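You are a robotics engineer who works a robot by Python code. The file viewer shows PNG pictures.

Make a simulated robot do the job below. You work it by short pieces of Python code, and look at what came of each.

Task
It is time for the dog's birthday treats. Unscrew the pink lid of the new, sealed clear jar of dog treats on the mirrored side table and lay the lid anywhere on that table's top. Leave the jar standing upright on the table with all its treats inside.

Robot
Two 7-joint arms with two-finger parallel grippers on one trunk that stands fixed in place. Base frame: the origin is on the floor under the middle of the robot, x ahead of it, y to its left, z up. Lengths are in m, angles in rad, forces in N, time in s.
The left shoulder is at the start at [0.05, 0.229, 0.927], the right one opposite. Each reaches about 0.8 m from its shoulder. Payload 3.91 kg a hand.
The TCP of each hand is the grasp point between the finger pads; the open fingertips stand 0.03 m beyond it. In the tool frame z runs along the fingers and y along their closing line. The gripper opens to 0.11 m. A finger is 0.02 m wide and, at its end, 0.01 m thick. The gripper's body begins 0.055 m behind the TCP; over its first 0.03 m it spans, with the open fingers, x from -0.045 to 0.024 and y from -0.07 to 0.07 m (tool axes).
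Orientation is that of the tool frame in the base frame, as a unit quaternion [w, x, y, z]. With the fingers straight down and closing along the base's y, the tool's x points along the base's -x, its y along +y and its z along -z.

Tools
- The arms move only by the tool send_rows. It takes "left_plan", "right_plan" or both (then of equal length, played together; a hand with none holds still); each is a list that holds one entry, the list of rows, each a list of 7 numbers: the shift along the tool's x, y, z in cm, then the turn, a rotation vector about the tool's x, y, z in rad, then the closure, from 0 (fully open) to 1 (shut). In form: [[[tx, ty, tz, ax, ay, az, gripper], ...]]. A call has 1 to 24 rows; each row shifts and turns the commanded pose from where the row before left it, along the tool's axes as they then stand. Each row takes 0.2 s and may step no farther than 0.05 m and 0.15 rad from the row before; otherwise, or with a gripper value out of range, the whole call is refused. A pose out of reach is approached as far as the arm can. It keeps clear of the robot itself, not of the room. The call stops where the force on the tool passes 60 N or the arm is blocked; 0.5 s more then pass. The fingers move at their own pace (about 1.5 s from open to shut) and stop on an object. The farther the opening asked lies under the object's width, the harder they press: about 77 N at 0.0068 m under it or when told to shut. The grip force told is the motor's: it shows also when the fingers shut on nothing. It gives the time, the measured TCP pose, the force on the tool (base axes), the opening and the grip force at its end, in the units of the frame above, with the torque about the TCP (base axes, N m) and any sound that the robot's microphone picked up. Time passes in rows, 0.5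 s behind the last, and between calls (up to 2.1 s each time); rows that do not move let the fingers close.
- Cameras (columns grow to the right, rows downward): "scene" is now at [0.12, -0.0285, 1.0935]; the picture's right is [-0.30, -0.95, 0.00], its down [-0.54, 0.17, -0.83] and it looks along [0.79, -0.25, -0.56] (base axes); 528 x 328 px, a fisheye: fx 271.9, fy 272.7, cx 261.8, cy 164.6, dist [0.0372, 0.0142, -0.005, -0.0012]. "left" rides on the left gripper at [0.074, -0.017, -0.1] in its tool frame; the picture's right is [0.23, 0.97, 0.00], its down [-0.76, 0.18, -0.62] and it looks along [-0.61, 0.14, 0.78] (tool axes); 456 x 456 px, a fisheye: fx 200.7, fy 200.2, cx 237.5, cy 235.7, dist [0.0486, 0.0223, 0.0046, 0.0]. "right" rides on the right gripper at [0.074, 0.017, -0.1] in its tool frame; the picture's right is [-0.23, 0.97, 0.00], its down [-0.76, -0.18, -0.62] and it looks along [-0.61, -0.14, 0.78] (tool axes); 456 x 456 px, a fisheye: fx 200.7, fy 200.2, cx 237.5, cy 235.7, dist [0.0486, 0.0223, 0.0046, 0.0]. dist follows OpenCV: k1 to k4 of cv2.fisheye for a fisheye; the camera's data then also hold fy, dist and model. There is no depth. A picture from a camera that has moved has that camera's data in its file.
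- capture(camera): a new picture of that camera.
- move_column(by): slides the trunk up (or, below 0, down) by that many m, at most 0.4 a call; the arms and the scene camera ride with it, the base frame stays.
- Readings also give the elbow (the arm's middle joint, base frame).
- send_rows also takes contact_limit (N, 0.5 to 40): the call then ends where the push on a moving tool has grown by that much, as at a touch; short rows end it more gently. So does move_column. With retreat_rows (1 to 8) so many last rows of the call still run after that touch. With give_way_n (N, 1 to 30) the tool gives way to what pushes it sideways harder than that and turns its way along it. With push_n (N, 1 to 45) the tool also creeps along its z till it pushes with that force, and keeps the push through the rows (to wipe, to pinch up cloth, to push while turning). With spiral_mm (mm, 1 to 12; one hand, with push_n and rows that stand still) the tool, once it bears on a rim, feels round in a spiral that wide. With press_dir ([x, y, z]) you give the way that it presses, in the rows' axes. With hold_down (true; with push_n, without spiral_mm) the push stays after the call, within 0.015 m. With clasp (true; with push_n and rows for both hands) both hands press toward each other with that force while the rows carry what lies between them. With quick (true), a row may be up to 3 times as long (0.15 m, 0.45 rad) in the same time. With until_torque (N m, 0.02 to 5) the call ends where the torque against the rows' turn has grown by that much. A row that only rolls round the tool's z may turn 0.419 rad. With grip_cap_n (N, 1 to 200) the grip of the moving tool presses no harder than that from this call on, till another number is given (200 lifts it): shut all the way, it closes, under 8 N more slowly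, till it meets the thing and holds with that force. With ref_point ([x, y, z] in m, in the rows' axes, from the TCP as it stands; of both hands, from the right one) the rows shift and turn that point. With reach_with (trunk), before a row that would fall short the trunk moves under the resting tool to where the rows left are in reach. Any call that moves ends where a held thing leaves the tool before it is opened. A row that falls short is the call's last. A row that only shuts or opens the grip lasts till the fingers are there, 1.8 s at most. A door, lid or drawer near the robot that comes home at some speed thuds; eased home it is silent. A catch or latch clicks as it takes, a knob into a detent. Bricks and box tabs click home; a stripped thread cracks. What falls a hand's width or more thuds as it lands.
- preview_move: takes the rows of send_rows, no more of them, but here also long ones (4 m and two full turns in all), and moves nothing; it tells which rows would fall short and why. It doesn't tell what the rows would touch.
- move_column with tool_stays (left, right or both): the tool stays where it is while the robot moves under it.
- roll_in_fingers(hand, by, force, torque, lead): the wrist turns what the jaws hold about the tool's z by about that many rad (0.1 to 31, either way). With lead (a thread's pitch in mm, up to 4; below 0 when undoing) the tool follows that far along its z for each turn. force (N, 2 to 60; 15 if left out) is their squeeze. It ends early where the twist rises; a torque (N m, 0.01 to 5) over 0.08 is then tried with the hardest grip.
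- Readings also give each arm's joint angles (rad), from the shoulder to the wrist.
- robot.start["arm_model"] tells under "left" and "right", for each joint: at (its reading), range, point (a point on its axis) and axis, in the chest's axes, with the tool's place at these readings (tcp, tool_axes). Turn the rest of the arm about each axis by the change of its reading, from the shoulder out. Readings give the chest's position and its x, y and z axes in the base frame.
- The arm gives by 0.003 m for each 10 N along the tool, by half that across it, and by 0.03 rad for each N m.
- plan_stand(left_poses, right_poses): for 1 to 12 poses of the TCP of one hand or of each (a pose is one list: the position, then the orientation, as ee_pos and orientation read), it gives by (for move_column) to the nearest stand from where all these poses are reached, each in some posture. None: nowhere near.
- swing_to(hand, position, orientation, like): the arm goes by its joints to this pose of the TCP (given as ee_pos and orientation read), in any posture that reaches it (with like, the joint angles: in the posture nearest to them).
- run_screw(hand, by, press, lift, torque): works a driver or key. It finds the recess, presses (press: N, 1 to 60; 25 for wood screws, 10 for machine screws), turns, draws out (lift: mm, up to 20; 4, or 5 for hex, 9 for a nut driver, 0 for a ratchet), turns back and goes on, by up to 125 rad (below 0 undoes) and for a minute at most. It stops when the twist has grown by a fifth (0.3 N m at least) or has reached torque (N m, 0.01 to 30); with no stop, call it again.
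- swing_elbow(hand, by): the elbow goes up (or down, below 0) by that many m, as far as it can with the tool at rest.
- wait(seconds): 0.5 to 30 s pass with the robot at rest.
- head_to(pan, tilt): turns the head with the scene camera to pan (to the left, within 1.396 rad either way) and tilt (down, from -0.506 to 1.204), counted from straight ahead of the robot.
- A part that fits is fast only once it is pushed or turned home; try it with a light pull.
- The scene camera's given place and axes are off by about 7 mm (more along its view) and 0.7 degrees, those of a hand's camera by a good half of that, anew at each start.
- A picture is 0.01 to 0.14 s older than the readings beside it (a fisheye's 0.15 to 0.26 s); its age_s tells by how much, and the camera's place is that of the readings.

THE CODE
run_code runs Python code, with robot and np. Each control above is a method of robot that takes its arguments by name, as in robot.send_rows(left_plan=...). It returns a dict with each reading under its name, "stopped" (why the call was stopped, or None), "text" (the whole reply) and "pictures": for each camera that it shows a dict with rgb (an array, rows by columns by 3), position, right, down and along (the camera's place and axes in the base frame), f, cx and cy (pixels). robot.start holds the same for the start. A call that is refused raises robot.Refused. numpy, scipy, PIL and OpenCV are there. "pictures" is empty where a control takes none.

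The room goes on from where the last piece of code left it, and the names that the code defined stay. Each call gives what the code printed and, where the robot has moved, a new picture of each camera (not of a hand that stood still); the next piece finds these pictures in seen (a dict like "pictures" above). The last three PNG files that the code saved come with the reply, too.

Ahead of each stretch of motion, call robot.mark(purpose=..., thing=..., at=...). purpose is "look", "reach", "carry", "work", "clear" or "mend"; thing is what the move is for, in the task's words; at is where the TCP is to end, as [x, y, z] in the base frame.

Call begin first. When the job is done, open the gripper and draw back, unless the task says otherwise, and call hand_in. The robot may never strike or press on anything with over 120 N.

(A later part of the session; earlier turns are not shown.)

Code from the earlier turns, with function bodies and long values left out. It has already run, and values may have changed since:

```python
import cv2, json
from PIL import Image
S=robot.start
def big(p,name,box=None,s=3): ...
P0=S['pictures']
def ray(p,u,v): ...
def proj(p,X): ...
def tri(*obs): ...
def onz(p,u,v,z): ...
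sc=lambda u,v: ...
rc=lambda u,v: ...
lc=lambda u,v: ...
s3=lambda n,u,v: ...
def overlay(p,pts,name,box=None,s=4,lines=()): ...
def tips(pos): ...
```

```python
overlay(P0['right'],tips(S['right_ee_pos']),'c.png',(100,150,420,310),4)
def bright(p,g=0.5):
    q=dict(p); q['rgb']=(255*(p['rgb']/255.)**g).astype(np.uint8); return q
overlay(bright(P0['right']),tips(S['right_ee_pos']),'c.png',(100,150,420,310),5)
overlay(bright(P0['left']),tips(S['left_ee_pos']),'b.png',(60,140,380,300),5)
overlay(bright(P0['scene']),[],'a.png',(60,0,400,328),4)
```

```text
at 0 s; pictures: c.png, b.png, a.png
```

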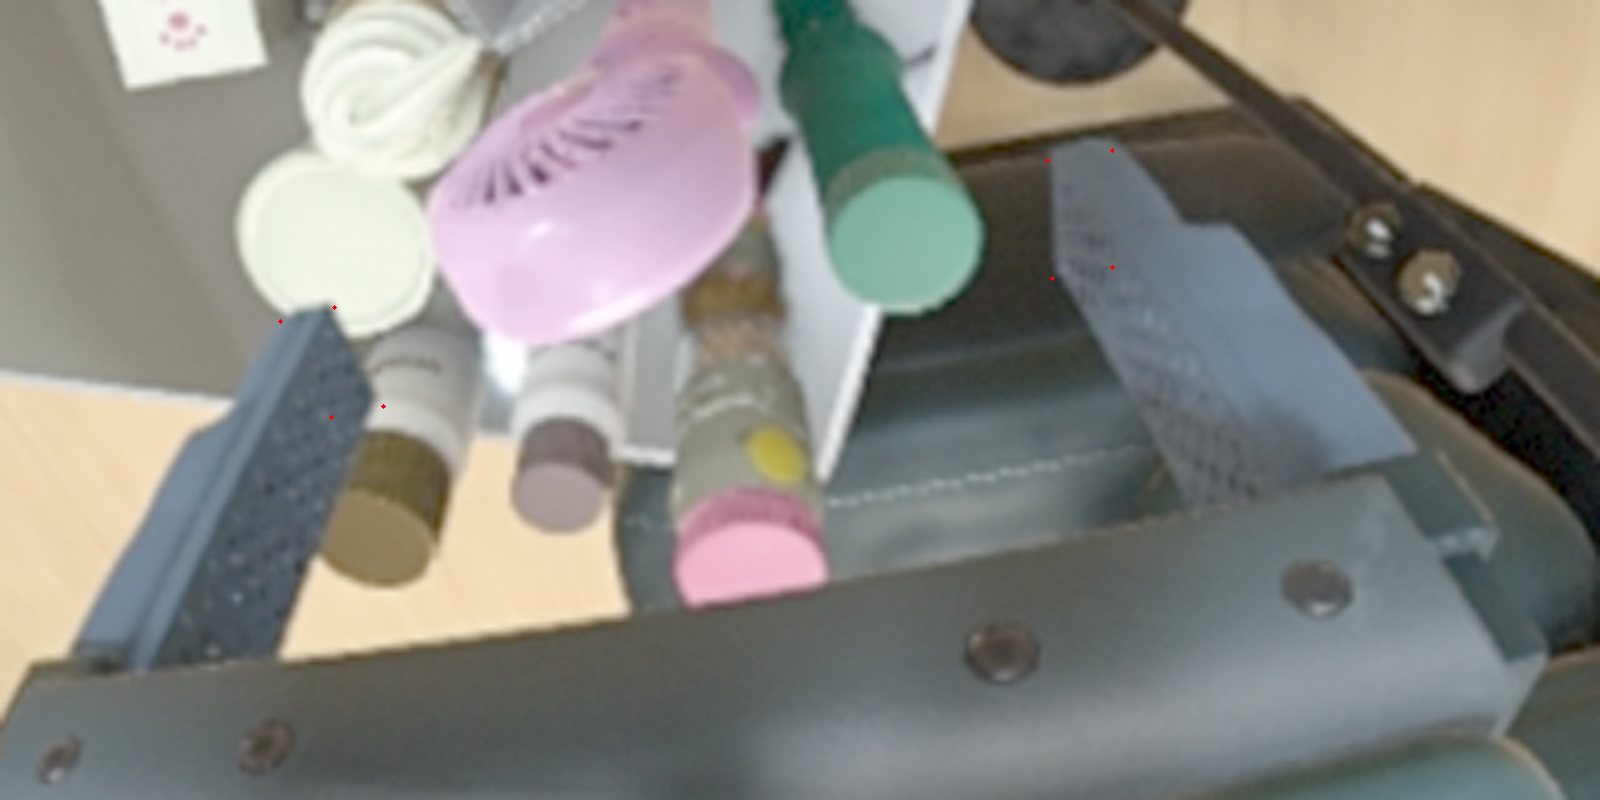

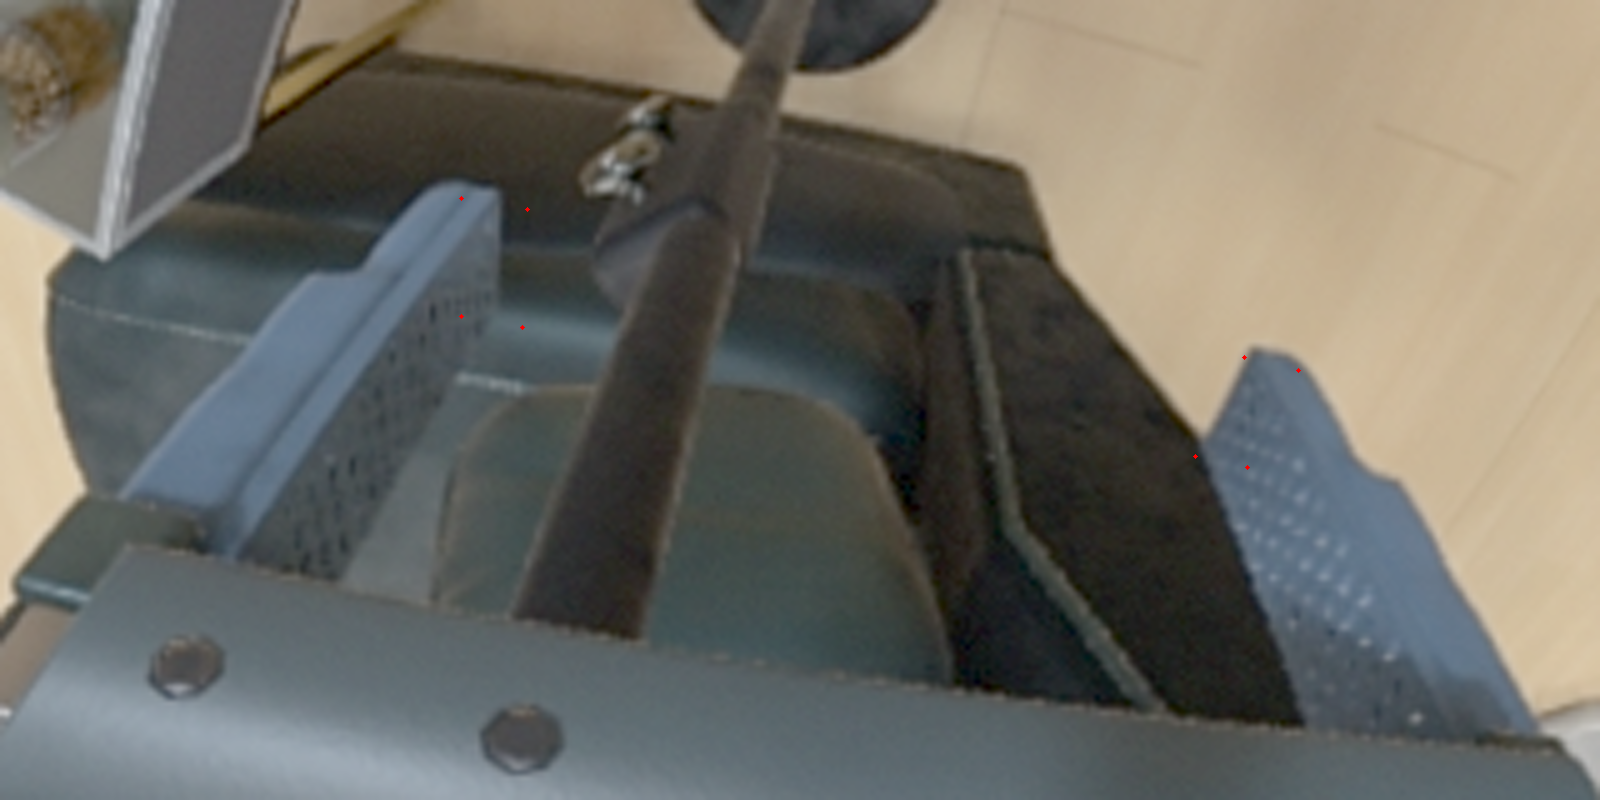

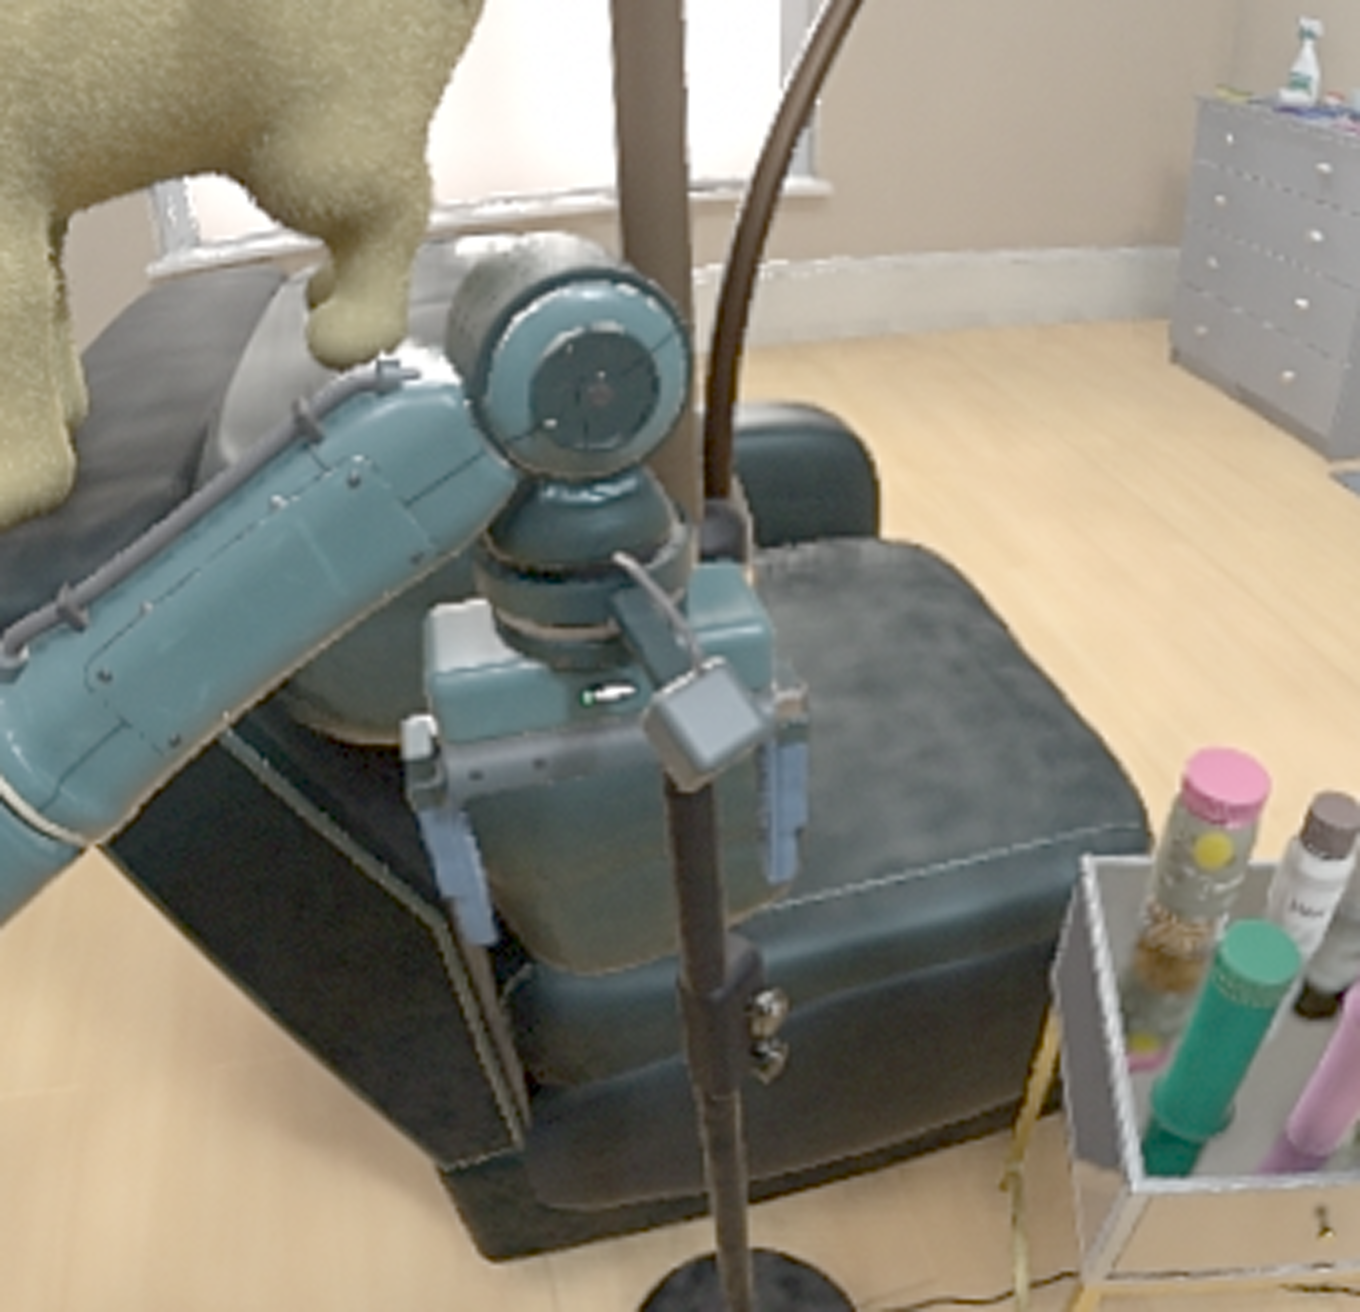

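```python
from scipy.optimize import least_squares
from scipy.spatial.transform import Rotation as Rot
def corr(p,c):
    q=dict(p); A=np.stack([p['right'],p['down'],p['along']],1)
    A2=A@Rot.from_rotvec(c[3:]).as_matrix()
    q['position']=np.array(p['position'])+A@c[:3]; q['right'],q['down'],q['along']=A2.T
    return q
cr=lambda x0,y0,s:(lambda u,v:(x0+(u+.5)/s-.5,y0+(v+.5)/s-.5))
L0=np.array(S['left_ee_pos']);R0=np.array(S['right_ee_pos'])
known=[]
f=cr(150,160,9)
known+=[('scene',P0['scene'],L0+[-.01,.055,-.03],f(307,680)),('scene',P0['scene'],L0+[-.01,-.055,-.03],f(923,547))]
f=cr(390,150,10)
known+=[('scene',P0['scene'],R0+[.01,.065,-.03],f(210,687)),('scene',P0['scene'],R0+[-.01,.055,-.03],f(322,737)),('scene',P0['scene'],R0+[.01,-.055,-.03],f(631,502)),('scene',P0['scene'],R0+[-.01,-.055,-.03],f(700,566))]
f=cr(60,140,5)
known+=[('left',P0['left'],L0+d,f(*uv)) for d,uv in [([-.01,-.055,-.03],(499,188)),([.01,-.055,-.03],(497,305)),([-.01,.055,-.03],(1252,347)),([.01,.055,-.03],(1203,443))]]
f=cr(100,150,5)
known+=[('right',P0['right'],R0+d,f(*uv)) for d,uv in [([-.01,-.055,-.03],(327,303)),([.01,-.055,-.03],(374,400)),([-.01,.055,-.03],(1050,147)),([.01,.055,-.03],(1057,268))]]
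def O(n,t): return (n,t[0],t[1:])
S_=lambda u,v:O('scene',sc(u,v)); R_=lambda u,v:O('right',rc(u,v)); L_=lambda u,v:O('left',lc(u,v)); T3=lambda n,u,v:O(n,s3(n,u,v))
tracks={'lid':[S_(401,205),R_(952,870),L_(75,770)],
'FL':[S_(260,826),R_(1177,260),L_(558,237)],
'BL':[S_(185,323),L_(405,809)],
'BR':[S_(995,331),R_(183,676)],
'green':[S_(450,467),R_(1103,542)],
'mauve':[S_(565,256),R_(760,792)],
'brown':[S_(672,202),R_(578,838)],
'b1':[S_(857,601),R_(468,364)],'b2':[S_(957,570),R_(328,390)],'b3':[S_(1015,660),R_(292,265)],'b4':[S_(916,697),R_(437,233)],
'yellow':[S_(380,316),R_(975,755),L_(165,675)],
'knob':[T3('left',548,520),T3('right',1157,620),T3('scene',757,757)],
'FLlow':[S_(185,975),L_(712,246)],
'chair':[T3('left',795,520),T3('right',1082,510),T3('scene',545,945)],
}
names=['scene','left','right']
def solve():
    tk=list(tracks)
    X0=np.array([tri(*[(p,*uv) for n,p,uv in tracks[k]])[0] for k in tk])
    def res(x):
        C=dict(zip(names,x[:18].reshape(3,6)));X=dict(zip(tk,x[18:].reshape(-1,3)));r=[]
        for n,p,Y,uv in known: r+=list((proj(corr(p,C[n]),Y)[0]-uv)/0.7)
        for k in tk:
            for n,p,uv in tracks[k]: r+=list((proj(corr(p,C[n]),X[k])[0]-uv)/0.6)
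        r+=list(C['scene']/[.005,.005,.008,.009,.009,.009])
        for n in('left','right'): r+=list(C[n]/[.003,.003,.004,.005,.005,.005])
        r+=[(X['FL'][2]-X['BL'][2])/.001,(X['BR'][2]-X['BL'][2])/.001]
        return np.array(r)
    s=least_squares(res,np.r_[np.zeros(18),X0.ravel()],loss='soft_l1')
    C=dict(zip(names,s.x[:18].reshape(3,6)));X=dict(zip(tk,s.x[18:].reshape(-1,3)))
    print(np.round(s.fun,1))
    for n in C:print(n,C[n].round(4))
    for k in X:print(k,X[k].round(4))
    return C,X
C,X=solve()
```

```text
[-0.7 -0.4 -0.7  0.5 -0.4 -1.9  0.1  0.2  0.2 -0.3  0.6  0.2  0.1 -0.2
 -0.2  2.1  0.1 -2.  -0.7  0.3 -0.2 -0.9  0.8 -0.1  0.1  0.2 -0.4 -0.
  0.6  0.2  0.2  0.   0.1  0.3 -0.5  0.3 -0.2  1.2 -0.1 -0.8 -0.1  0.1
 -0.1  0.1 -0.8 -0.5 -0.4 -0.5  0.2  0.5  0.1  0.3  0.1  0.9  0.   0.6
  0.1  1.3  0.   0.8 -0.1 -0.1 -0.1 -0.1 -0.5 -0.3 -0.3 -0.3  0.1  0.
  0.   0.  -0.  -0.  -0.  -0.   0.  -0.1  0.   0.   0.1 -0.   0.6 -0.1
 -0.1  0.1  0.7 -0.4  0.6 -0.5  0.7 -0.1  0.   1.7  0.1 -1.4  0.4  0.
 -0.8  0.3 -0.7 -1.6  0.6 -0.2 -0.1  0.2  1.8 -1.2  1.8  1.1  0.4  0.2
  0.7 -0.6 -1.3  0.3  0.   0. ]
scene [-0.0039  0.0015 -0.0058 -0.0142  0.0051 -0.0018]
left [-0.0002  0.0005  0.0072 -0.0058  0.0089  0.0056]
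right [ 0.0013  0.0006  0.0026 -0.0028 -0.0063  0.0016]
lid [ 0.5102 -0.4333  0.6521]
FL [ 0.3375 -0.2969  0.5056]
BL [ 0.6014 -0.4013  0.5056]
BR [ 0.4144 -0.8651  0.5056]
green [ 0.3765 -0.3613  0.6582]
mauve [ 0.4684 -0.5002  0.6359]
brown [ 0.4872 -0.5916  0.6239]
b1 [ 0.2965 -0.5765  0.5556]
b2 [ 0.287  -0.6436  0.5514]
b3 [ 0.2349 -0.6334  0.5513]
b4 [ 0.2451 -0.5678  0.5542]
yellow [ 0.4885 -0.418   0.6115]
knob [ 0.4783 -0.1183  0.5902]
FLlow [ 0.3363 -0.2974  0.3573]
chair [0.6506 0.151  0.0122]
at 0 s; pictures: none, as the robot has not moved
```

```python
Pc={n:corr(P0[n],C[n]) for n in names}
def circ(x,y,z,r,n=48):
    t=np.linspace(0,2*np.pi,n+1);return np.stack([x+r*np.cos(t),y+r*np.sin(t),z+0*t],1)
jx,jy,jz=X['lid']
Ls=[circ(jx,jy,jz,.0275),circ(jx,jy,jz-.017,.0275),circ(jx,jy,.615,.031),circ(jx,jy,.506,.031)]
overlay(Pc['scene'],[],'a.png',(325,175,405,265),12,Ls)
overlay(Pc['left'],[],'b.png',(0,125,100,210),12,Ls)
overlay(Pc['right'],[],'c.png',(210,190,290,280),12,Ls)
for u in(280,330,380,430,500): print(u,ray(Pc['scene'],u,0)[1].round(3))
tc=lambda *o:tri(*[(Pc[n],*uv) for n,p,uv in o])
print('fan top',tc(S_(745,365),R_(790,545)))
print('fan base',onz(Pc['scene'],*sc(530,735)[1:],.506),onz(Pc['right'],*rc(865,295)[1:],.506))
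print('FR',onz(Pc['right'],*rc(65,183)[1:],.506))
print('pale lid',onz(Pc['right'],*rc(537,540)[1:],.515),onz(Pc['right'],*rc(537,540)[1:],.54))
```

```text
280 [ 0.932 -0.361 -0.019]
330 [ 0.858 -0.514 -0.009]
380 [ 0.761 -0.649  0.012]
430 [ 0.645 -0.763  0.041]
500 [ 0.463 -0.881  0.094]
fan top (array([ 0.3282, -0.4367,  0.7244]), [0.0039, 0.0039])
fan base [ 0.3274 -0.4274  0.506 ] [ 0.325  -0.4255  0.506 ]
FR [ 0.1548 -0.7591  0.506 ]
pale lid [ 0.3938 -0.6017  0.515 ] [ 0.3835 -0.5887  0.54  ]
at 0 s; pictures: a.png, b.png, c.png
```

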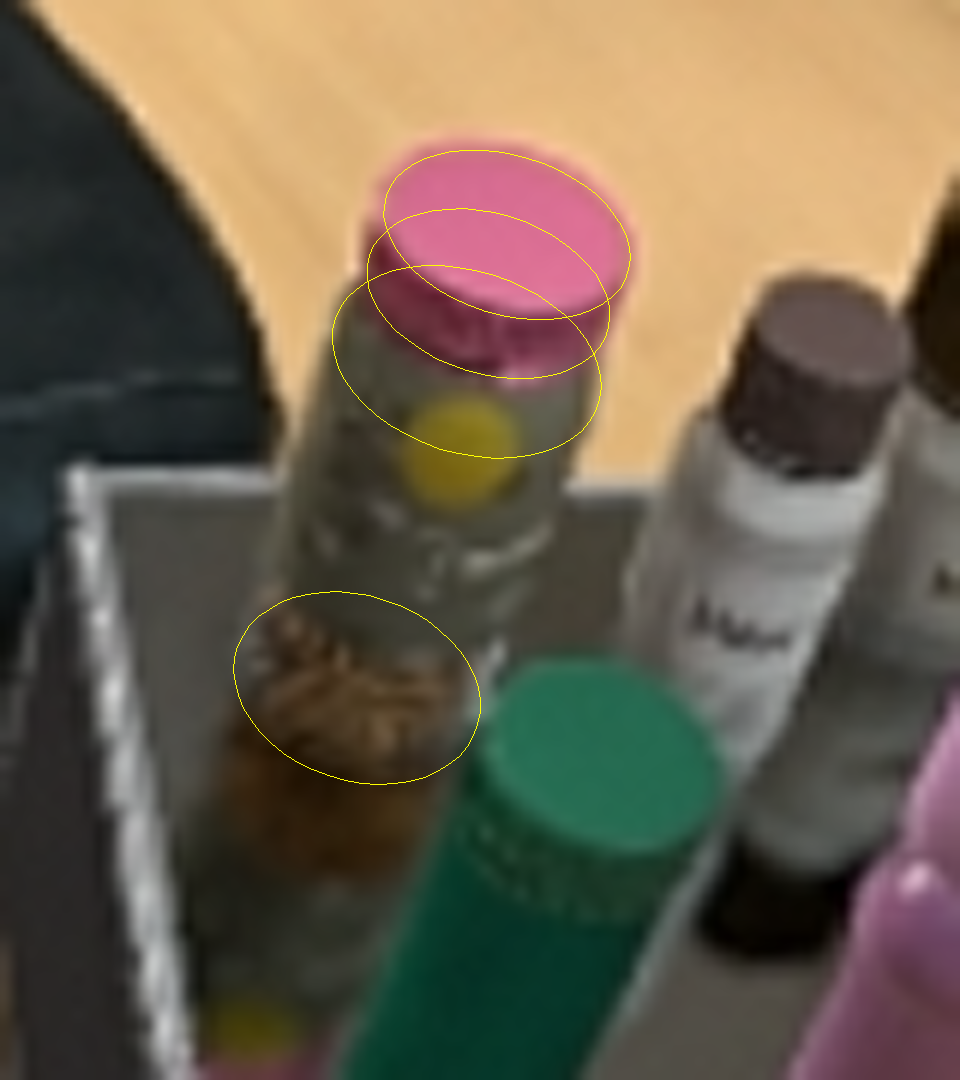

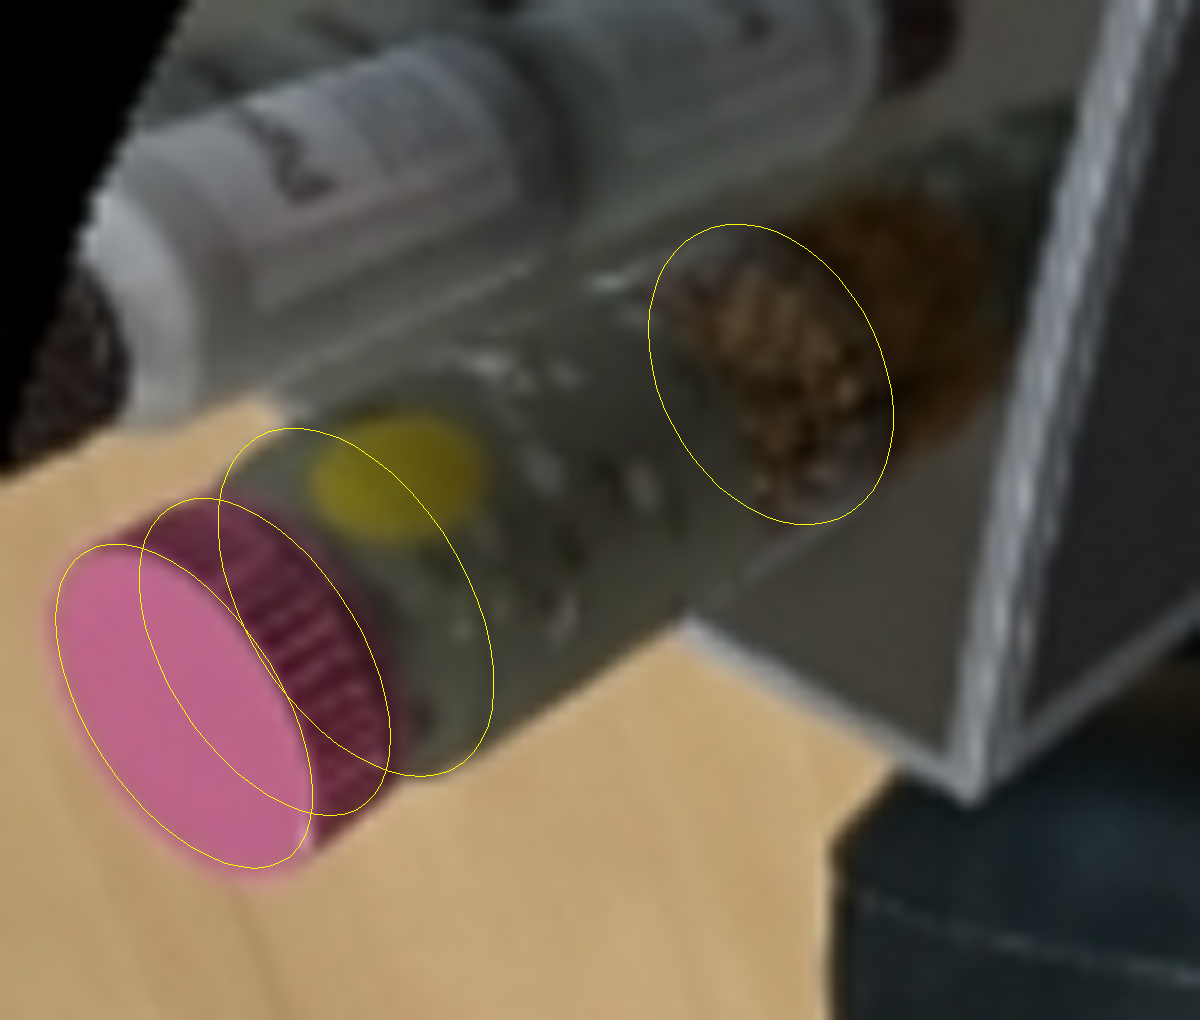

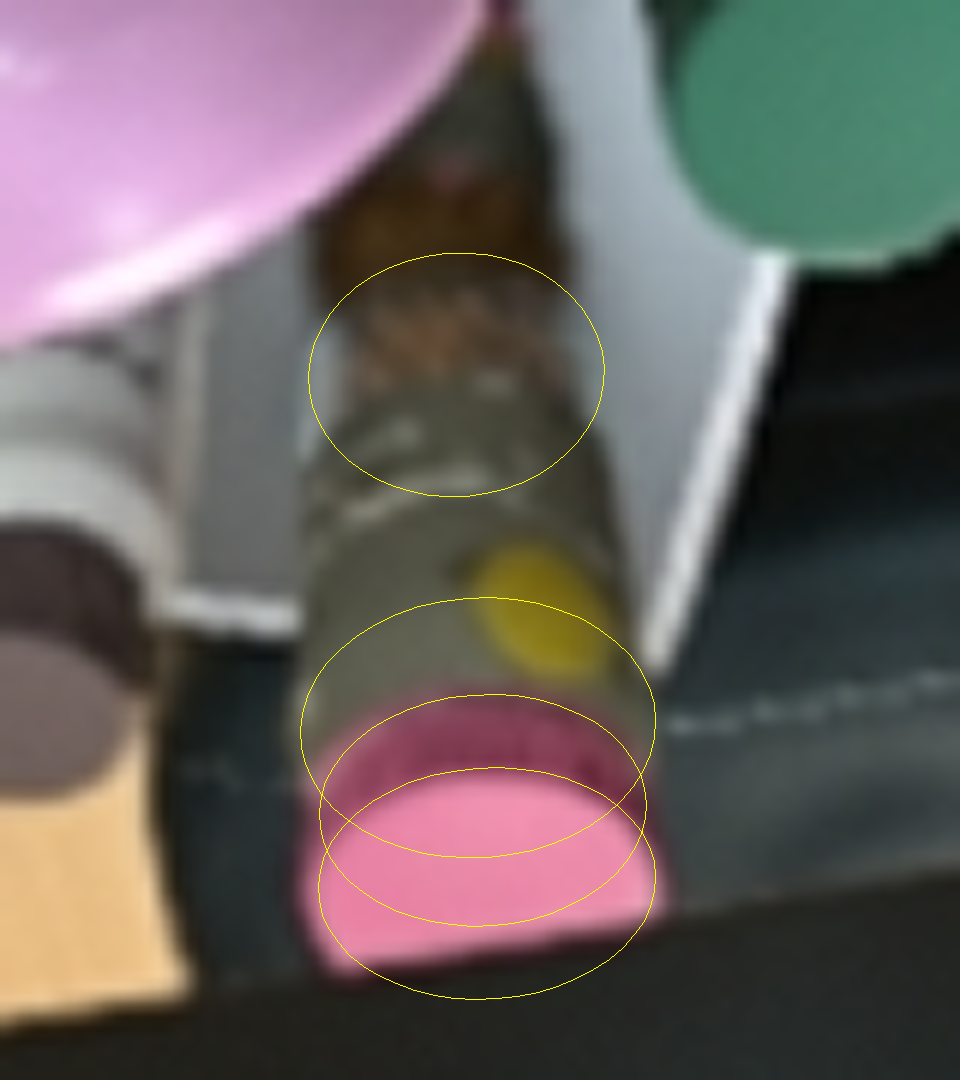

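```python
def q2R(q): return Rot.from_quat([q[1],q[2],q[3],q[0]]).as_matrix()
def R2q(R): 
    x,y,z,w=Rot.from_matrix(R).as_quat(); return [float(w),float(x),float(y),float(z)]
Rz=lambda d:Rot.from_euler('z',d,degrees=True).as_matrix()
RD=np.diag([-1.,1,-1])
down=lambda d:Rz(d)@RD
def side(az,up=True,pitch=0):
    a=np.radians(az);p=np.radians(pitch)
    z=np.array([np.cos(a)*np.cos(p),np.sin(a)*np.cos(p),-np.sin(p)]);x=np.array([np.cos(a)*np.sin(p),np.sin(a)*np.sin(p),np.cos(p)])*(1 if up else -1)
    return np.stack([x,np.cross(z,x),z],1)
AM=S['arm_model']
def fk(h,q,chest=(0,0,.927)):
    m=AM[h];R=np.eye(3);t=np.array(chest,float);pts=[]
    for i in range(7):
        p=np.array(m['point'][i]);a=np.array(m['axis'][i]);a=a/np.linalg.norm(a)
        pts.append(R@p+t)
        Ri=Rot.from_rotvec(a*(q[i]-m['at'][i])).as_matrix()
        t=t+R@(p-Ri@p);R=R@Ri
    return R@np.array(m['tcp'])+t,R@np.array(m['tool_axes']).T,np.array(pts)
def ik(h,p,R,q0,chest=(0,0,.927)):
    rg=np.array(AM[h]['range']);q0=np.clip(q0,rg[:,0]+1e-3,rg[:,1]-1e-3)
    def r(q):
        a,B,_=fk(h,q,chest);return np.r_[(a-p)*10,Rot.from_matrix(B@R.T).as_rotvec()*2,(q-q0)*.02]
    s=least_squares(r,q0,bounds=(rg[:,0],rg[:,1]));return s.x,np.linalg.norm(s.fun[:6])
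pose=lambda p,R:[float(v) for v in p]+R2q(R)
for az in(-55,-75,-90):
    try: print(az,robot.plan_stand(left_poses=[pose([.51,-.433,.58],side(az))])['text'])
    except Exception as e: print(e)
ql=np.array(S['left_joint angles']);qr=np.array(S['right_joint angles'])
for M in([.30,-.17,.70],[.32,-.18,.66]):
  for az in(-50,-65,-80):
    for up in(True,False):
        q,e=ik('left',np.array(M),side(az,up),ql);print(M,az,up,q.round(2),round(e,3),fk('left',q)[2][[3,5]].round(2).tolist())
for yaw in(30,0,-120):
    q,e=ik('right',np.array([.51,-.433,.665]),down(yaw),qr);print(yaw,q.round(2),round(e,3),fk('right',q)[2][[3,5]].round(2).tolist())
    q,e=ik('right',np.array([.30,-.17,.79]),down(yaw),q);print(yaw,q.round(2),round(e,3),fk('right',q)[2][[3,5]].round(2).tolist())
    q,e=ik('right',np.array([.33,-.74,.54]),down(yaw),q);print(yaw,q.round(2),round(e,3),fk('right',q)[2][[3,5]].round(2).tolist())
```

```text
-55 by: None
-75 by: None
-90 by: None
[0.3, -0.17, 0.7] -50 True [-0.61 -0.4  -0.68  2.    0.75 -0.51  1.76] 0.001 [[-0.1, 0.1, 0.69], [0.18, -0.02, 0.7]]
[0.3, -0.17, 0.7] -50 False [ 1.37 -0.14 -2.28  2.   -0.57 -1.49  2.07] 0.001 [[0.35, 0.17, 0.85], [0.18, -0.02, 0.7]]
[0.3, -0.17, 0.7] -65 True [-0.38 -0.27 -0.64  2.    0.85 -0.73  1.94] 0.001 [[-0.04, 0.14, 0.65], [0.22, 0.0, 0.7]]
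[0.3, -0.17, 0.7] -65 False [ 0.32  0.26 -1.27  2.   -0.34 -0.35  0.71] 0.001 [[0.15, 0.29, 0.64], [0.22, 0.0, 0.7]]
[0.3, -0.17, 0.7] -80 True [-0.13 -0.12 -0.65  1.94  1.09 -0.86  2.01] 0.001 [[0.03, 0.18, 0.62], [0.27, 0.02, 0.7]]
[0.3, -0.17, 0.7] -80 False [ 0.59  0.34 -1.39  1.94  0.22 -0.13  0.42] 0.001 [[0.22, 0.31, 0.68], [0.27, 0.02, 0.7]]
[0.32, -0.18, 0.66] -50 True [-0.49 -0.39 -0.62  1.83  0.95 -0.44  1.62] 0.001 [[-0.07, 0.1, 0.67], [0.2, -0.03, 0.66]]
[0.32, -0.18, 0.66] -50 False [ 1.32 -0.17 -2.35  1.83 -0.61 -1.43  2.18] 0.001 [[0.34, 0.16, 0.84], [0.2, -0.03, 0.66]]
[0.32, -0.18, 0.66] -65 True [-0.28 -0.24 -0.62  1.83  1.02 -0.64  1.81] 0.001 [[-0.02, 0.15, 0.64], [0.24, -0.01, 0.66]]
[0.32, -0.18, 0.66] -65 False [ 0.23  0.19 -1.17  1.83 -0.11 -0.18  0.4 ] 0.001 [[0.13, 0.27, 0.63], [0.24, -0.01, 0.66]]
[0.32, -0.18, 0.66] -80 True [-0.05 -0.1  -0.66  1.76  1.25 -0.78  1.86] 0.001 [[0.05, 0.19, 0.62], [0.29, 0.01, 0.66]]
[0.32, -0.18, 0.66] -80 False [ 0.6   0.29 -1.43  1.76  0.28  0.01  0.36] 0.001 [[0.22, 0.3, 0.68], [0.29, 0.01, 0.66]]
30 [ 0.99  0.97 -0.88  1.31  1.22 -1.66 -0.32] 0.001 [[0.21, -0.48, 0.83], [0.51, -0.43, 0.86]]
30 [ 1.22  0.82 -0.97  2.39  1.65 -1.98  0.99] 0.001 [[0.26, -0.44, 0.86], [0.3, -0.17, 0.98]]
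30 [ 0.88  1.05 -1.01  0.17  1.58 -1.23 -1.5 ] 0.029 [[0.19, -0.49, 0.83], [0.33, -0.74, 0.73]]
0 [ 0.97  0.97 -0.86  1.31  1.2  -1.67  0.2 ] 0.001 [[0.21, -0.48, 0.83], [0.51, -0.43, 0.86]]
0 [ 1.2   0.81 -0.95  2.39  1.65 -1.99  1.52] 0.001 [[0.27, -0.44, 0.86], [0.3, -0.17, 0.98]]
0 [ 0.87  1.05 -1.    0.17  1.57 -1.23 -0.98] 0.029 [[0.19, -0.49, 0.83], [0.33, -0.74, 0.73]]
-120 [-1.01  2.57  0.07  1.31  2.65 -0.82  1.98] 0.001 [[0.28, -0.4, 1.05], [0.51, -0.43, 0.86]]
-120 [-0.4   2.57  0.48  2.36  2.3  -0.86  3.  ] 0.223 [[0.17, -0.39, 1.16], [0.31, -0.19, 0.98]]
-120 [-1.15  2.16 -0.54  1.3   1.21  0.3   3.  ] 0.934 [[0.21, -0.49, 0.98], [0.25, -0.66, 0.73]]
at 0 s; pictures: scene
```

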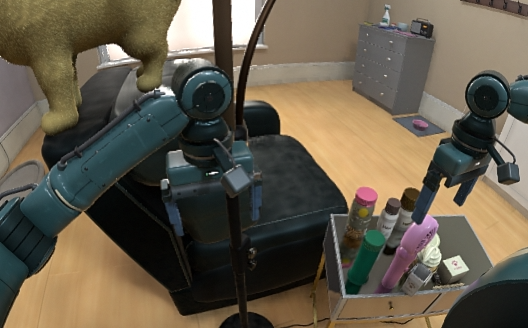

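```python
from scipy.special import comb
last=S
def cur(h): return np.array(last[h+'_ee_pos'],float),q2R(np.array(last[h+'_orientation'])/np.linalg.norm(last[h+'_orientation']))
def bez(P,t):
    P=np.array(P,float);n=len(P)-1
    return sum(comb(n,i)*((1-t)**(n-i)*t**i)[:,None]*P[i] for i in range(n+1))
def ease(n):
    t=np.arange(1,n+1)/n;return .5*t+.5*(3*t*t-2*t**3)
def path(h,ctrl,R1,n,rs=(0,1),start=None):
    p0,Ra=start or cur(h)
    D=bez([p0]+list(ctrl),np.linspace(0,1,400));s=np.r_[0,np.cumsum(np.linalg.norm(np.diff(D,axis=0),axis=1))]
    e=ease(n);ps=np.stack([np.interp(e*s[-1],s,D[:,k]) for k in range(3)],1)
    rv=Rot.from_matrix(Ra.T@R1).as_rotvec()
    u=np.clip((np.arange(1,n+1)/n-rs[0])/(rs[1]-rs[0]),0,1)
    return [(p,Ra@Rot.from_rotvec(rv*k).as_matrix()) for p,k in zip(ps,u)]
def rows(h,poses,g,start=None):
    p,R=start or cur(h);out=[];g=np.broadcast_to(g,len(poses))
    for (p1,R1),gi in zip(poses,g):
        out.append([float(v) for v in np.r_[R.T@(p1-p)*100,Rot.from_matrix(R.T@R1).as_rotvec(),gi]]);p,R=p1,R1
    a=np.array(out);print(h,'rows',len(out),'max step',np.linalg.norm(a[:,:3],axis=1).max().round(2),np.linalg.norm(a[:,3:6],axis=1).max().round(3))
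    return [out]
def go(**k):
    global last
    last=robot.send_rows(**k);print(last['text']);return last
H=[.508,-.433,.725]
rp=rows('right',path('right',[[.42,-.42,.83],[.508,-.433,.82],H],down(20),10),np.linspace(.03,.22,10))
print(robot.preview_move(right_plan=rp)['text'])
```

```text
right rows 10 max step 3.3 0.035
every row is in reach
at 0 s; pictures: scene
```

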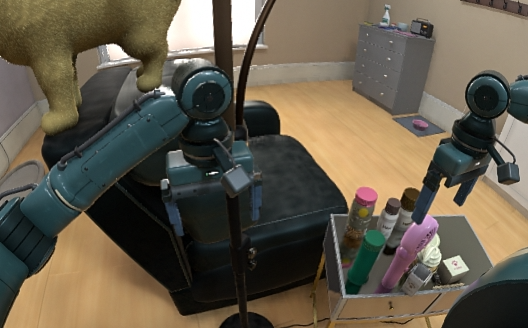

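```python
robot.mark(purpose="reach",thing="pink lid of the jar of dog treats",at=[.51,-.433,.665])
go(right_plan=rp)
```

```text
time: 2.5
left_ee_pos: [0.4141, -0.0442, 0.8064]
left_orientation: [0.0, 0.0, 1.0, -0.001]
left_wrist_force: [0.2, -1.4, -1.0]
left_ft_torque: [-0.02, 0.03, 0.02]
left_finger_gap: 0.1099
left_grasp_force: 0.1
left_joint angles: [1.367, 0.044, -1.112, 1.569, 1.344, -2.011, 1.428]
left_elbow: [0.3536, 0.2248, 0.8745]
right_ee_pos: [0.5104, -0.4328, 0.7248]
right_orientation: [-0.002, -0.173, 0.985, 0.0]
right_wrist_force: [-0.3, -0.4, -0.6]
right_ft_torque: [0.0, -0.04, 0.0]
right_finger_gap: 0.0854
right_grasp_force: 0.0
right_joint angles: [-0.972, 2.29, 0.496, 1.337, 2.135, -1.136, -0.204]
right_elbow: [0.2364, -0.4572, 1.0314]
right joints allow a turn about the tool's z of: [3.316, -2.793]
trunk travel left (down, up): [-0.147, 0.356]
chest position: [-0.0002, -0.0002, 0.927]
chest axes: [[1.0, 0.0, 0.0001], [0.0, 1.0, 0.0], [-0.0001, 0.0, 1.0]]
head pan, tilt: [-0.304, 0.6]
at 2 s; pictures: scene, right
```

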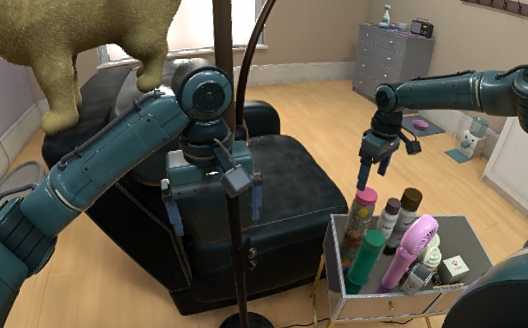

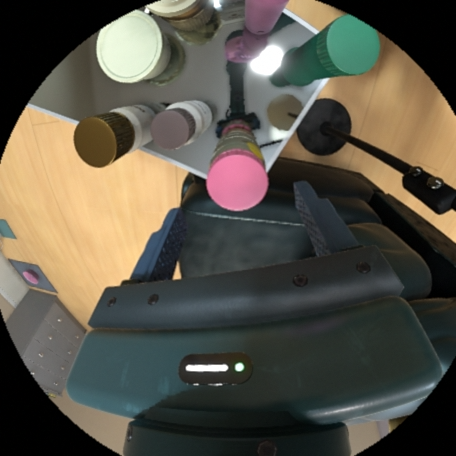

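```python
P1=dict(seen); S1=last
P1['left']=robot.capture(camera='left')['pictures']['left']
Ls=[circ(jx,jy,jz,.029),circ(jx,jy,jz-.017,.029),circ(jx,jy,.506,.031)]
def tipsat(h,r=None):
    r=r or last;p=np.array(r[h+'_ee_pos']);R=q2R(r[h+'_orientation']);g=r[h+'_finger_gap']/2
    return [p+R@[dx,s*g,.03] for dx in(-.01,.01) for s in(-1,1)]
overlay(corr(P1['right'],C['right']),tipsat('right')+[X[k] for k in('green','mauve','brown','BL','BR')],'a.png',(50,0,400,250),4,Ls)
overlay(corr(P1['scene'],C['scene']),tipsat('right'),'b.png',(330,130,430,230),10,Ls[:1])
overlay(corr(P1['right'],C['right']),[],'c.png',(180,110,300,220),9)
```

```text
at 2 s; pictures: a.png, b.png, c.png
```

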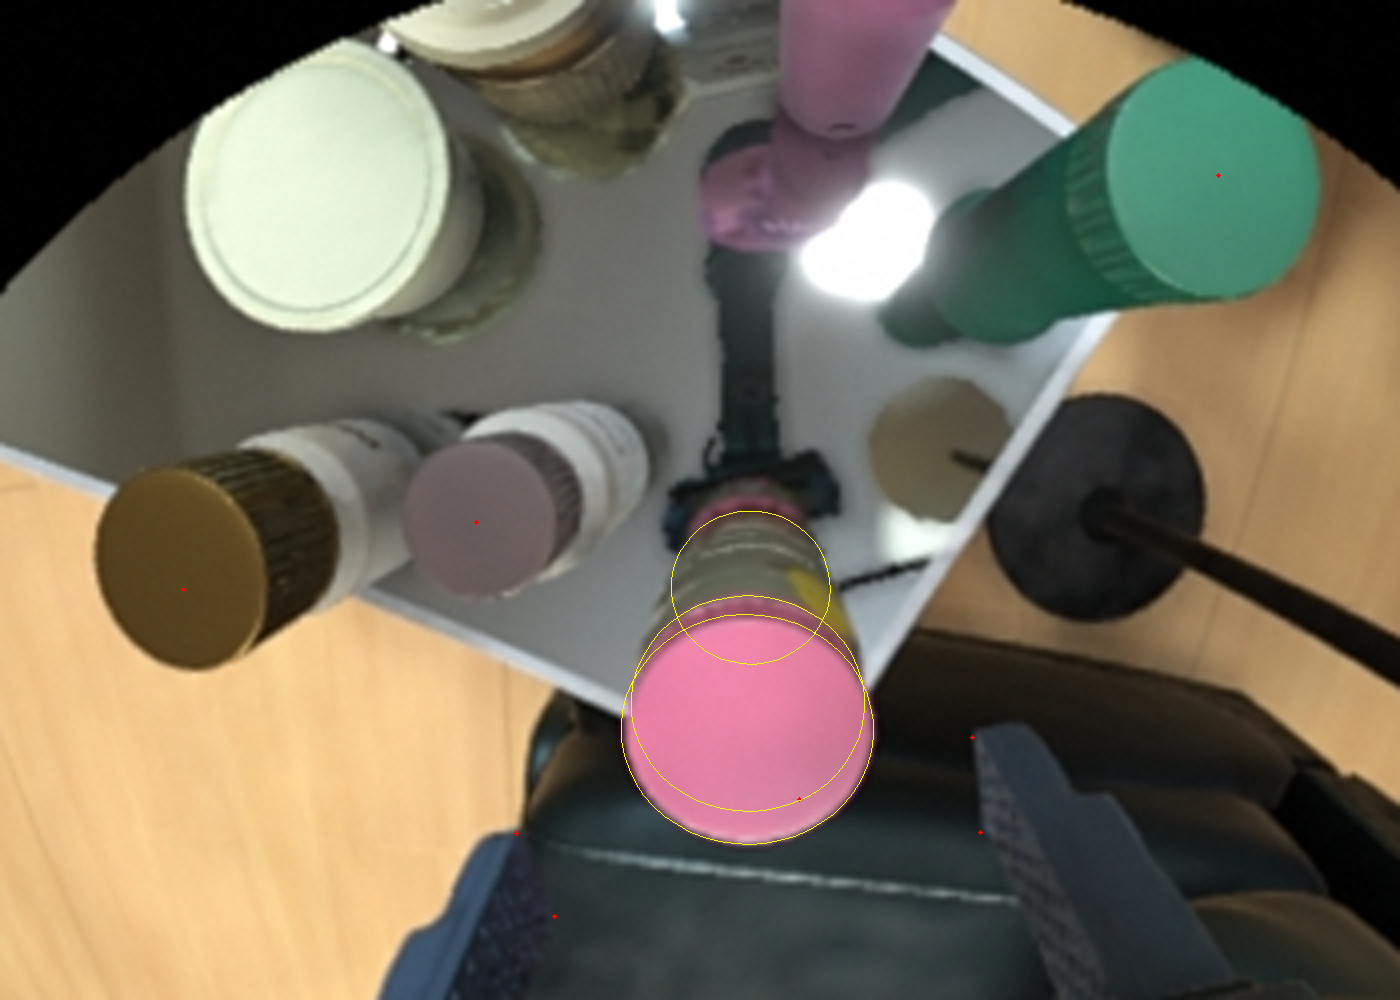

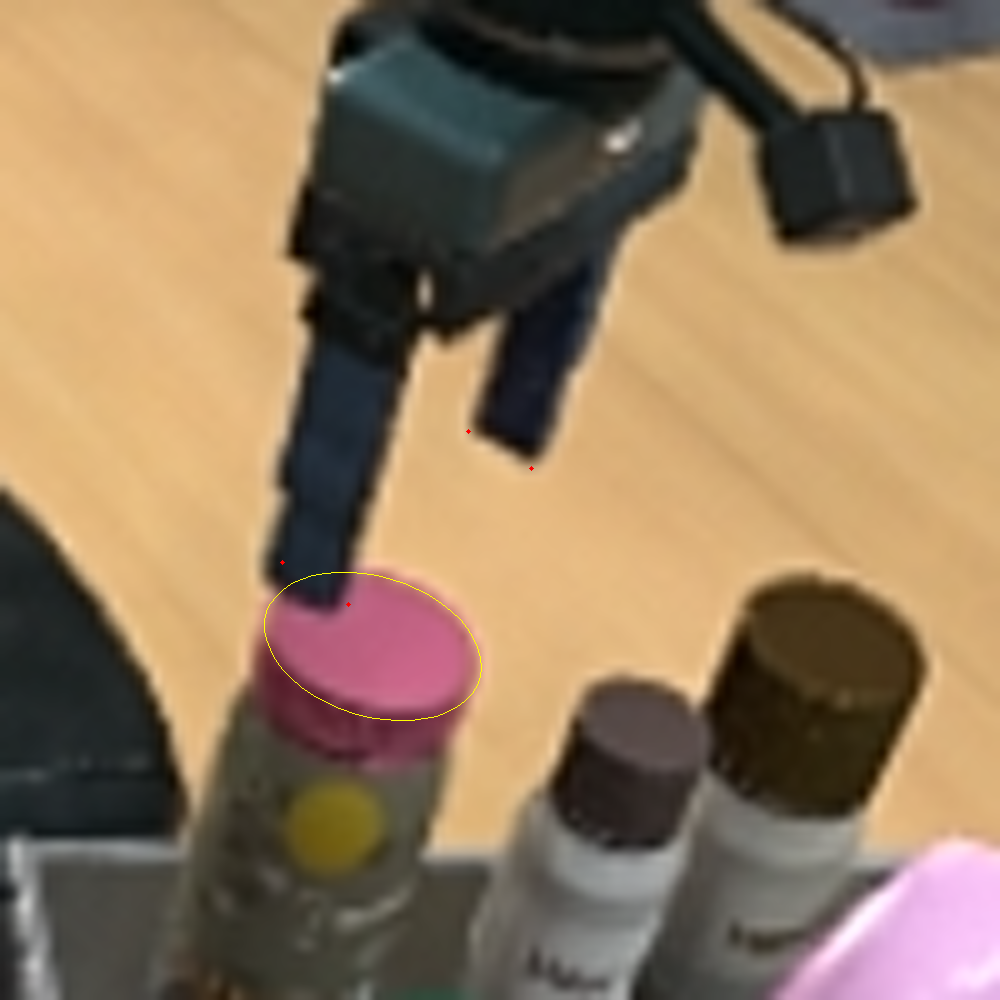

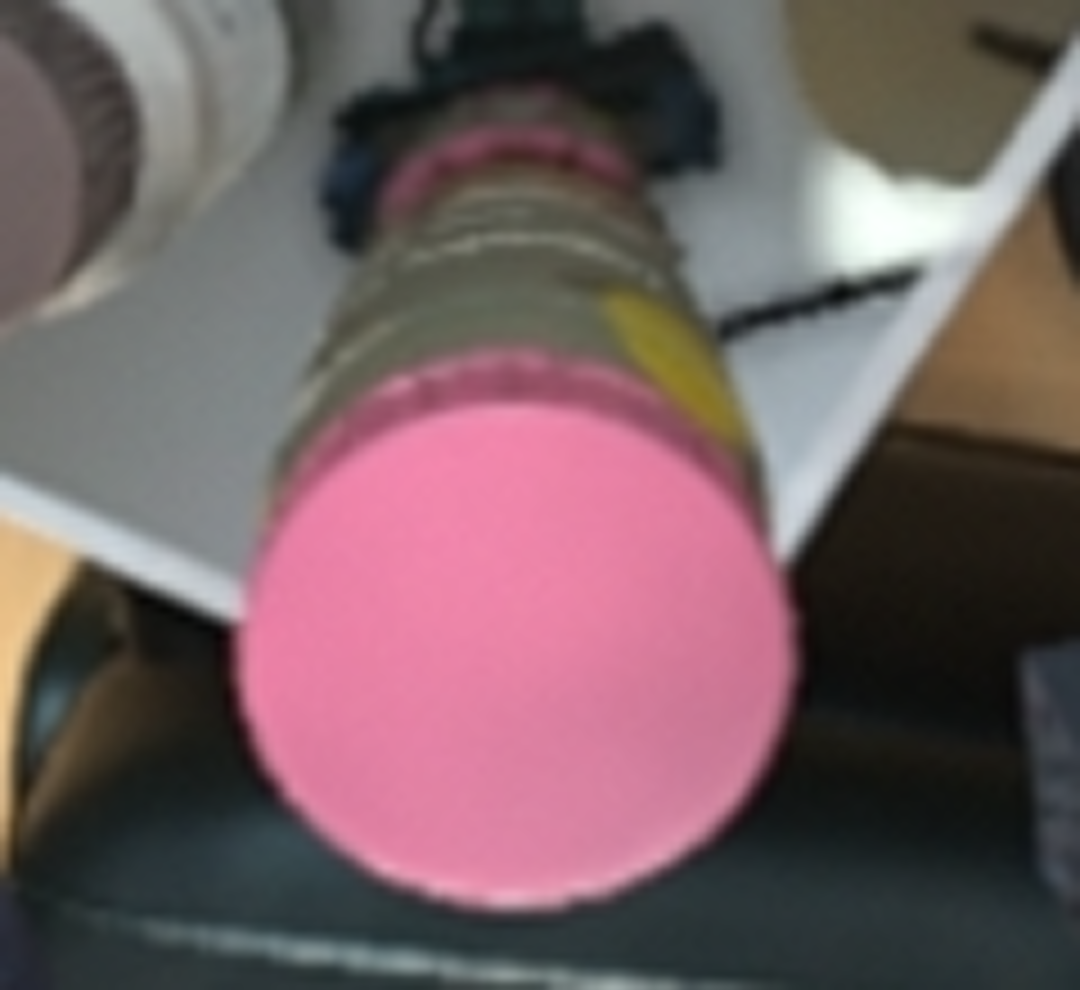

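```python
f=cr(50,0,4)
N=lambda u,v:('right',P1['right'],f(u,v))
tracks['lid'].append(N(748,731));tracks['green'].append(N(1216,172));tracks['mauve'].append(N(480,519));tracks['brown'].append(N(180,569))
known+=[('right',P1['right'],Y,f(*uv)) for Y,uv in zip(tipsat('right'),[(556,914),(985,826),(521,831),(976,731)])]
C,X=solve()
o,d=ray(corr(P1['right'],C['right']),*f(940,447))
for z in(1.1,1.3,1.5): print(z,(o+d*((2*.506-z)-o[2])/d[2])[:2].round(3))
overlay(corr(P1['left'],C['left']),tipsat('right'),'b.png',(0,125,120,270),7,[circ(*X['lid'],.029)])
```

```text
[-1.  -0.3 -0.8  0.5 -0.4 -1.9  0.1  0.1  0.  -0.3  0.5  0.1  0.1 -0.
 -0.1  2.2  0.1 -2.1 -0.6  0.2  0.5 -1.5  1.4 -0.6  0.9 -0.7  0.4 -0.8
 -0.1  0.  -0.8  1.5 -1.2  0.2 -0.7  1.3  0.9  0.3  0.1 -0.1  0.1  0.
  0.   0.2 -0.4  0.3 -0.1  1.1 -0.1 -0.7 -0.1  0.1 -0.1  0.1 -1.1 -0.4
 -0.6 -0.5  0.4  0.4 -0.2  0.1  0.1  0.2 -0.1  1.   0.4  0.6 -0.2 -0.1
  1.6  1.2  0.2  0.6  0.2  0.1 -0.2 -0.2 -0.1 -0.2 -0.6 -0.3 -0.3 -0.3
 -0.1 -0.  -0.  -0.  -0.1 -0.1 -0.1 -0.1  0.1 -0.1  0.   0.   0.1 -0.
  0.6 -0.1 -0.   0.1  0.6 -0.3  0.6 -0.4  0.7 -0.1  0.1  1.5  0.1 -1.2
  0.5  0.  -0.9  0.3 -0.6 -1.6  0.8 -0.2  0.   0.2  1.8 -0.9  1.5  1.3
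  0.3  0.5  0.7  0.  -1.2  0.5 -0.   0. ]
scene [-0.0046  0.0013 -0.0052 -0.0148  0.007  -0.002 ]
left [ 0.      0.0007  0.0072 -0.0046  0.0073  0.0065]
right [ 0.0008  0.0014  0.0028  0.0001 -0.0058  0.0024]
lid [ 0.5091 -0.4335  0.6524]
FL [ 0.3369 -0.2969  0.5061]
BL [ 0.6003 -0.4015  0.5061]
BR [ 0.4132 -0.8641  0.5062]
green [ 0.3762 -0.3618  0.6582]
mauve [ 0.4677 -0.4998  0.6361]
brown [ 0.4803 -0.5865  0.6308]
b1 [ 0.2959 -0.5763  0.5562]
b2 [ 0.2863 -0.6431  0.5522]
b3 [ 0.2344 -0.6332  0.5517]
b4 [ 0.2446 -0.5679  0.5545]
yellow [ 0.4877 -0.4182  0.6119]
knob [ 0.478  -0.1186  0.5904]
FLlow [ 0.3354 -0.2973  0.3587]
chair [0.6475 0.1486 0.0174]
1.1 [ 0.461 -0.24 ]
1.3 [ 0.466 -0.196]
1.5 [ 0.471 -0.152]
at 2 s; pictures: b.png
```

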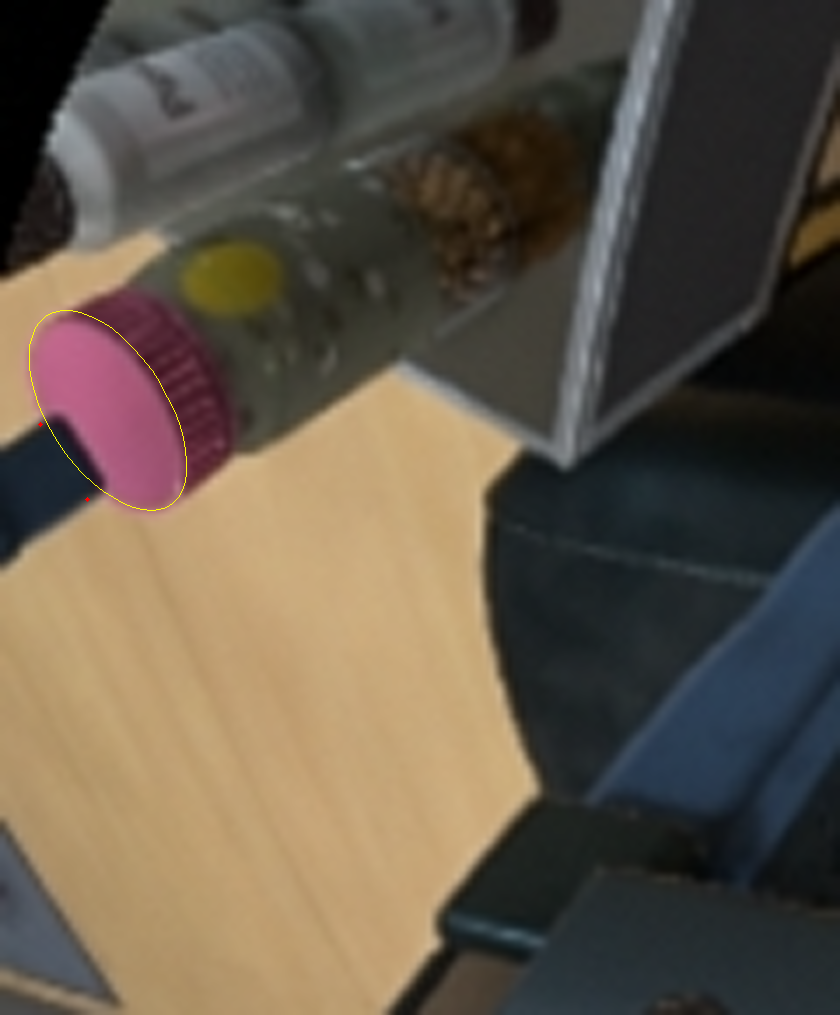

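```python
G=np.array([.5095,-.4335,.6655])
ps=path('right',[G],down(20),5)
go(right_plan=rows('right',ps+[ps[-1]],[.22]*5+[1]),grip_cap_n=45)
pl=robot.capture(camera='left')['pictures']['left']
overlay(corr(pl,C['left']),tipsat('right'),'b.png',(0,125,120,270),7)
```

```text
right rows 6 max step 1.47 0.001
time: 5.3
left_ee_pos: [0.4141, -0.0442, 0.8063]
left_orientation: [0.0, 0.0, 1.0, -0.001]
left_wrist_force: [0.0, -0.2, 0.2]
left_ft_torque: [-0.02, -0.01, -0.01]
left_finger_gap: 0.1099
left_grasp_force: 0.1
left_joint angles: [1.367, 0.044, -1.112, 1.569, 1.344, -2.011, 1.428]
left_elbow: [0.3536, 0.2248, 0.8745]
right_ee_pos: [0.5069, -0.4339, 0.6641]
right_orientation: [0.002, -0.173, 0.985, -0.001]
right_wrist_force: [0.2, -0.1, 0.7]
right_ft_torque: [-0.07, -0.02, 0.01]
right_finger_gap: 0.0554
right_grasp_force: 39.2
right_joint angles: [-1.11, 2.295, 0.503, 1.321, 2.115, -1.005, -0.199]
right_elbow: [0.2503, -0.4537, 1.0062]
right joints allow a turn about the tool's z of: [3.491, -2.793]
trunk travel left (down, up): [-0.147, 0.356]
chest position: [-0.0001, -0.0002, 0.927]
chest axes: [[1.0, 0.0, 0.0], [0.0, 1.0, 0.0], [0.0, 0.0, 1.0]]
head pan, tilt: [-0.304, 0.6]
at 5 s; pictures: scene, right, b.png
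```

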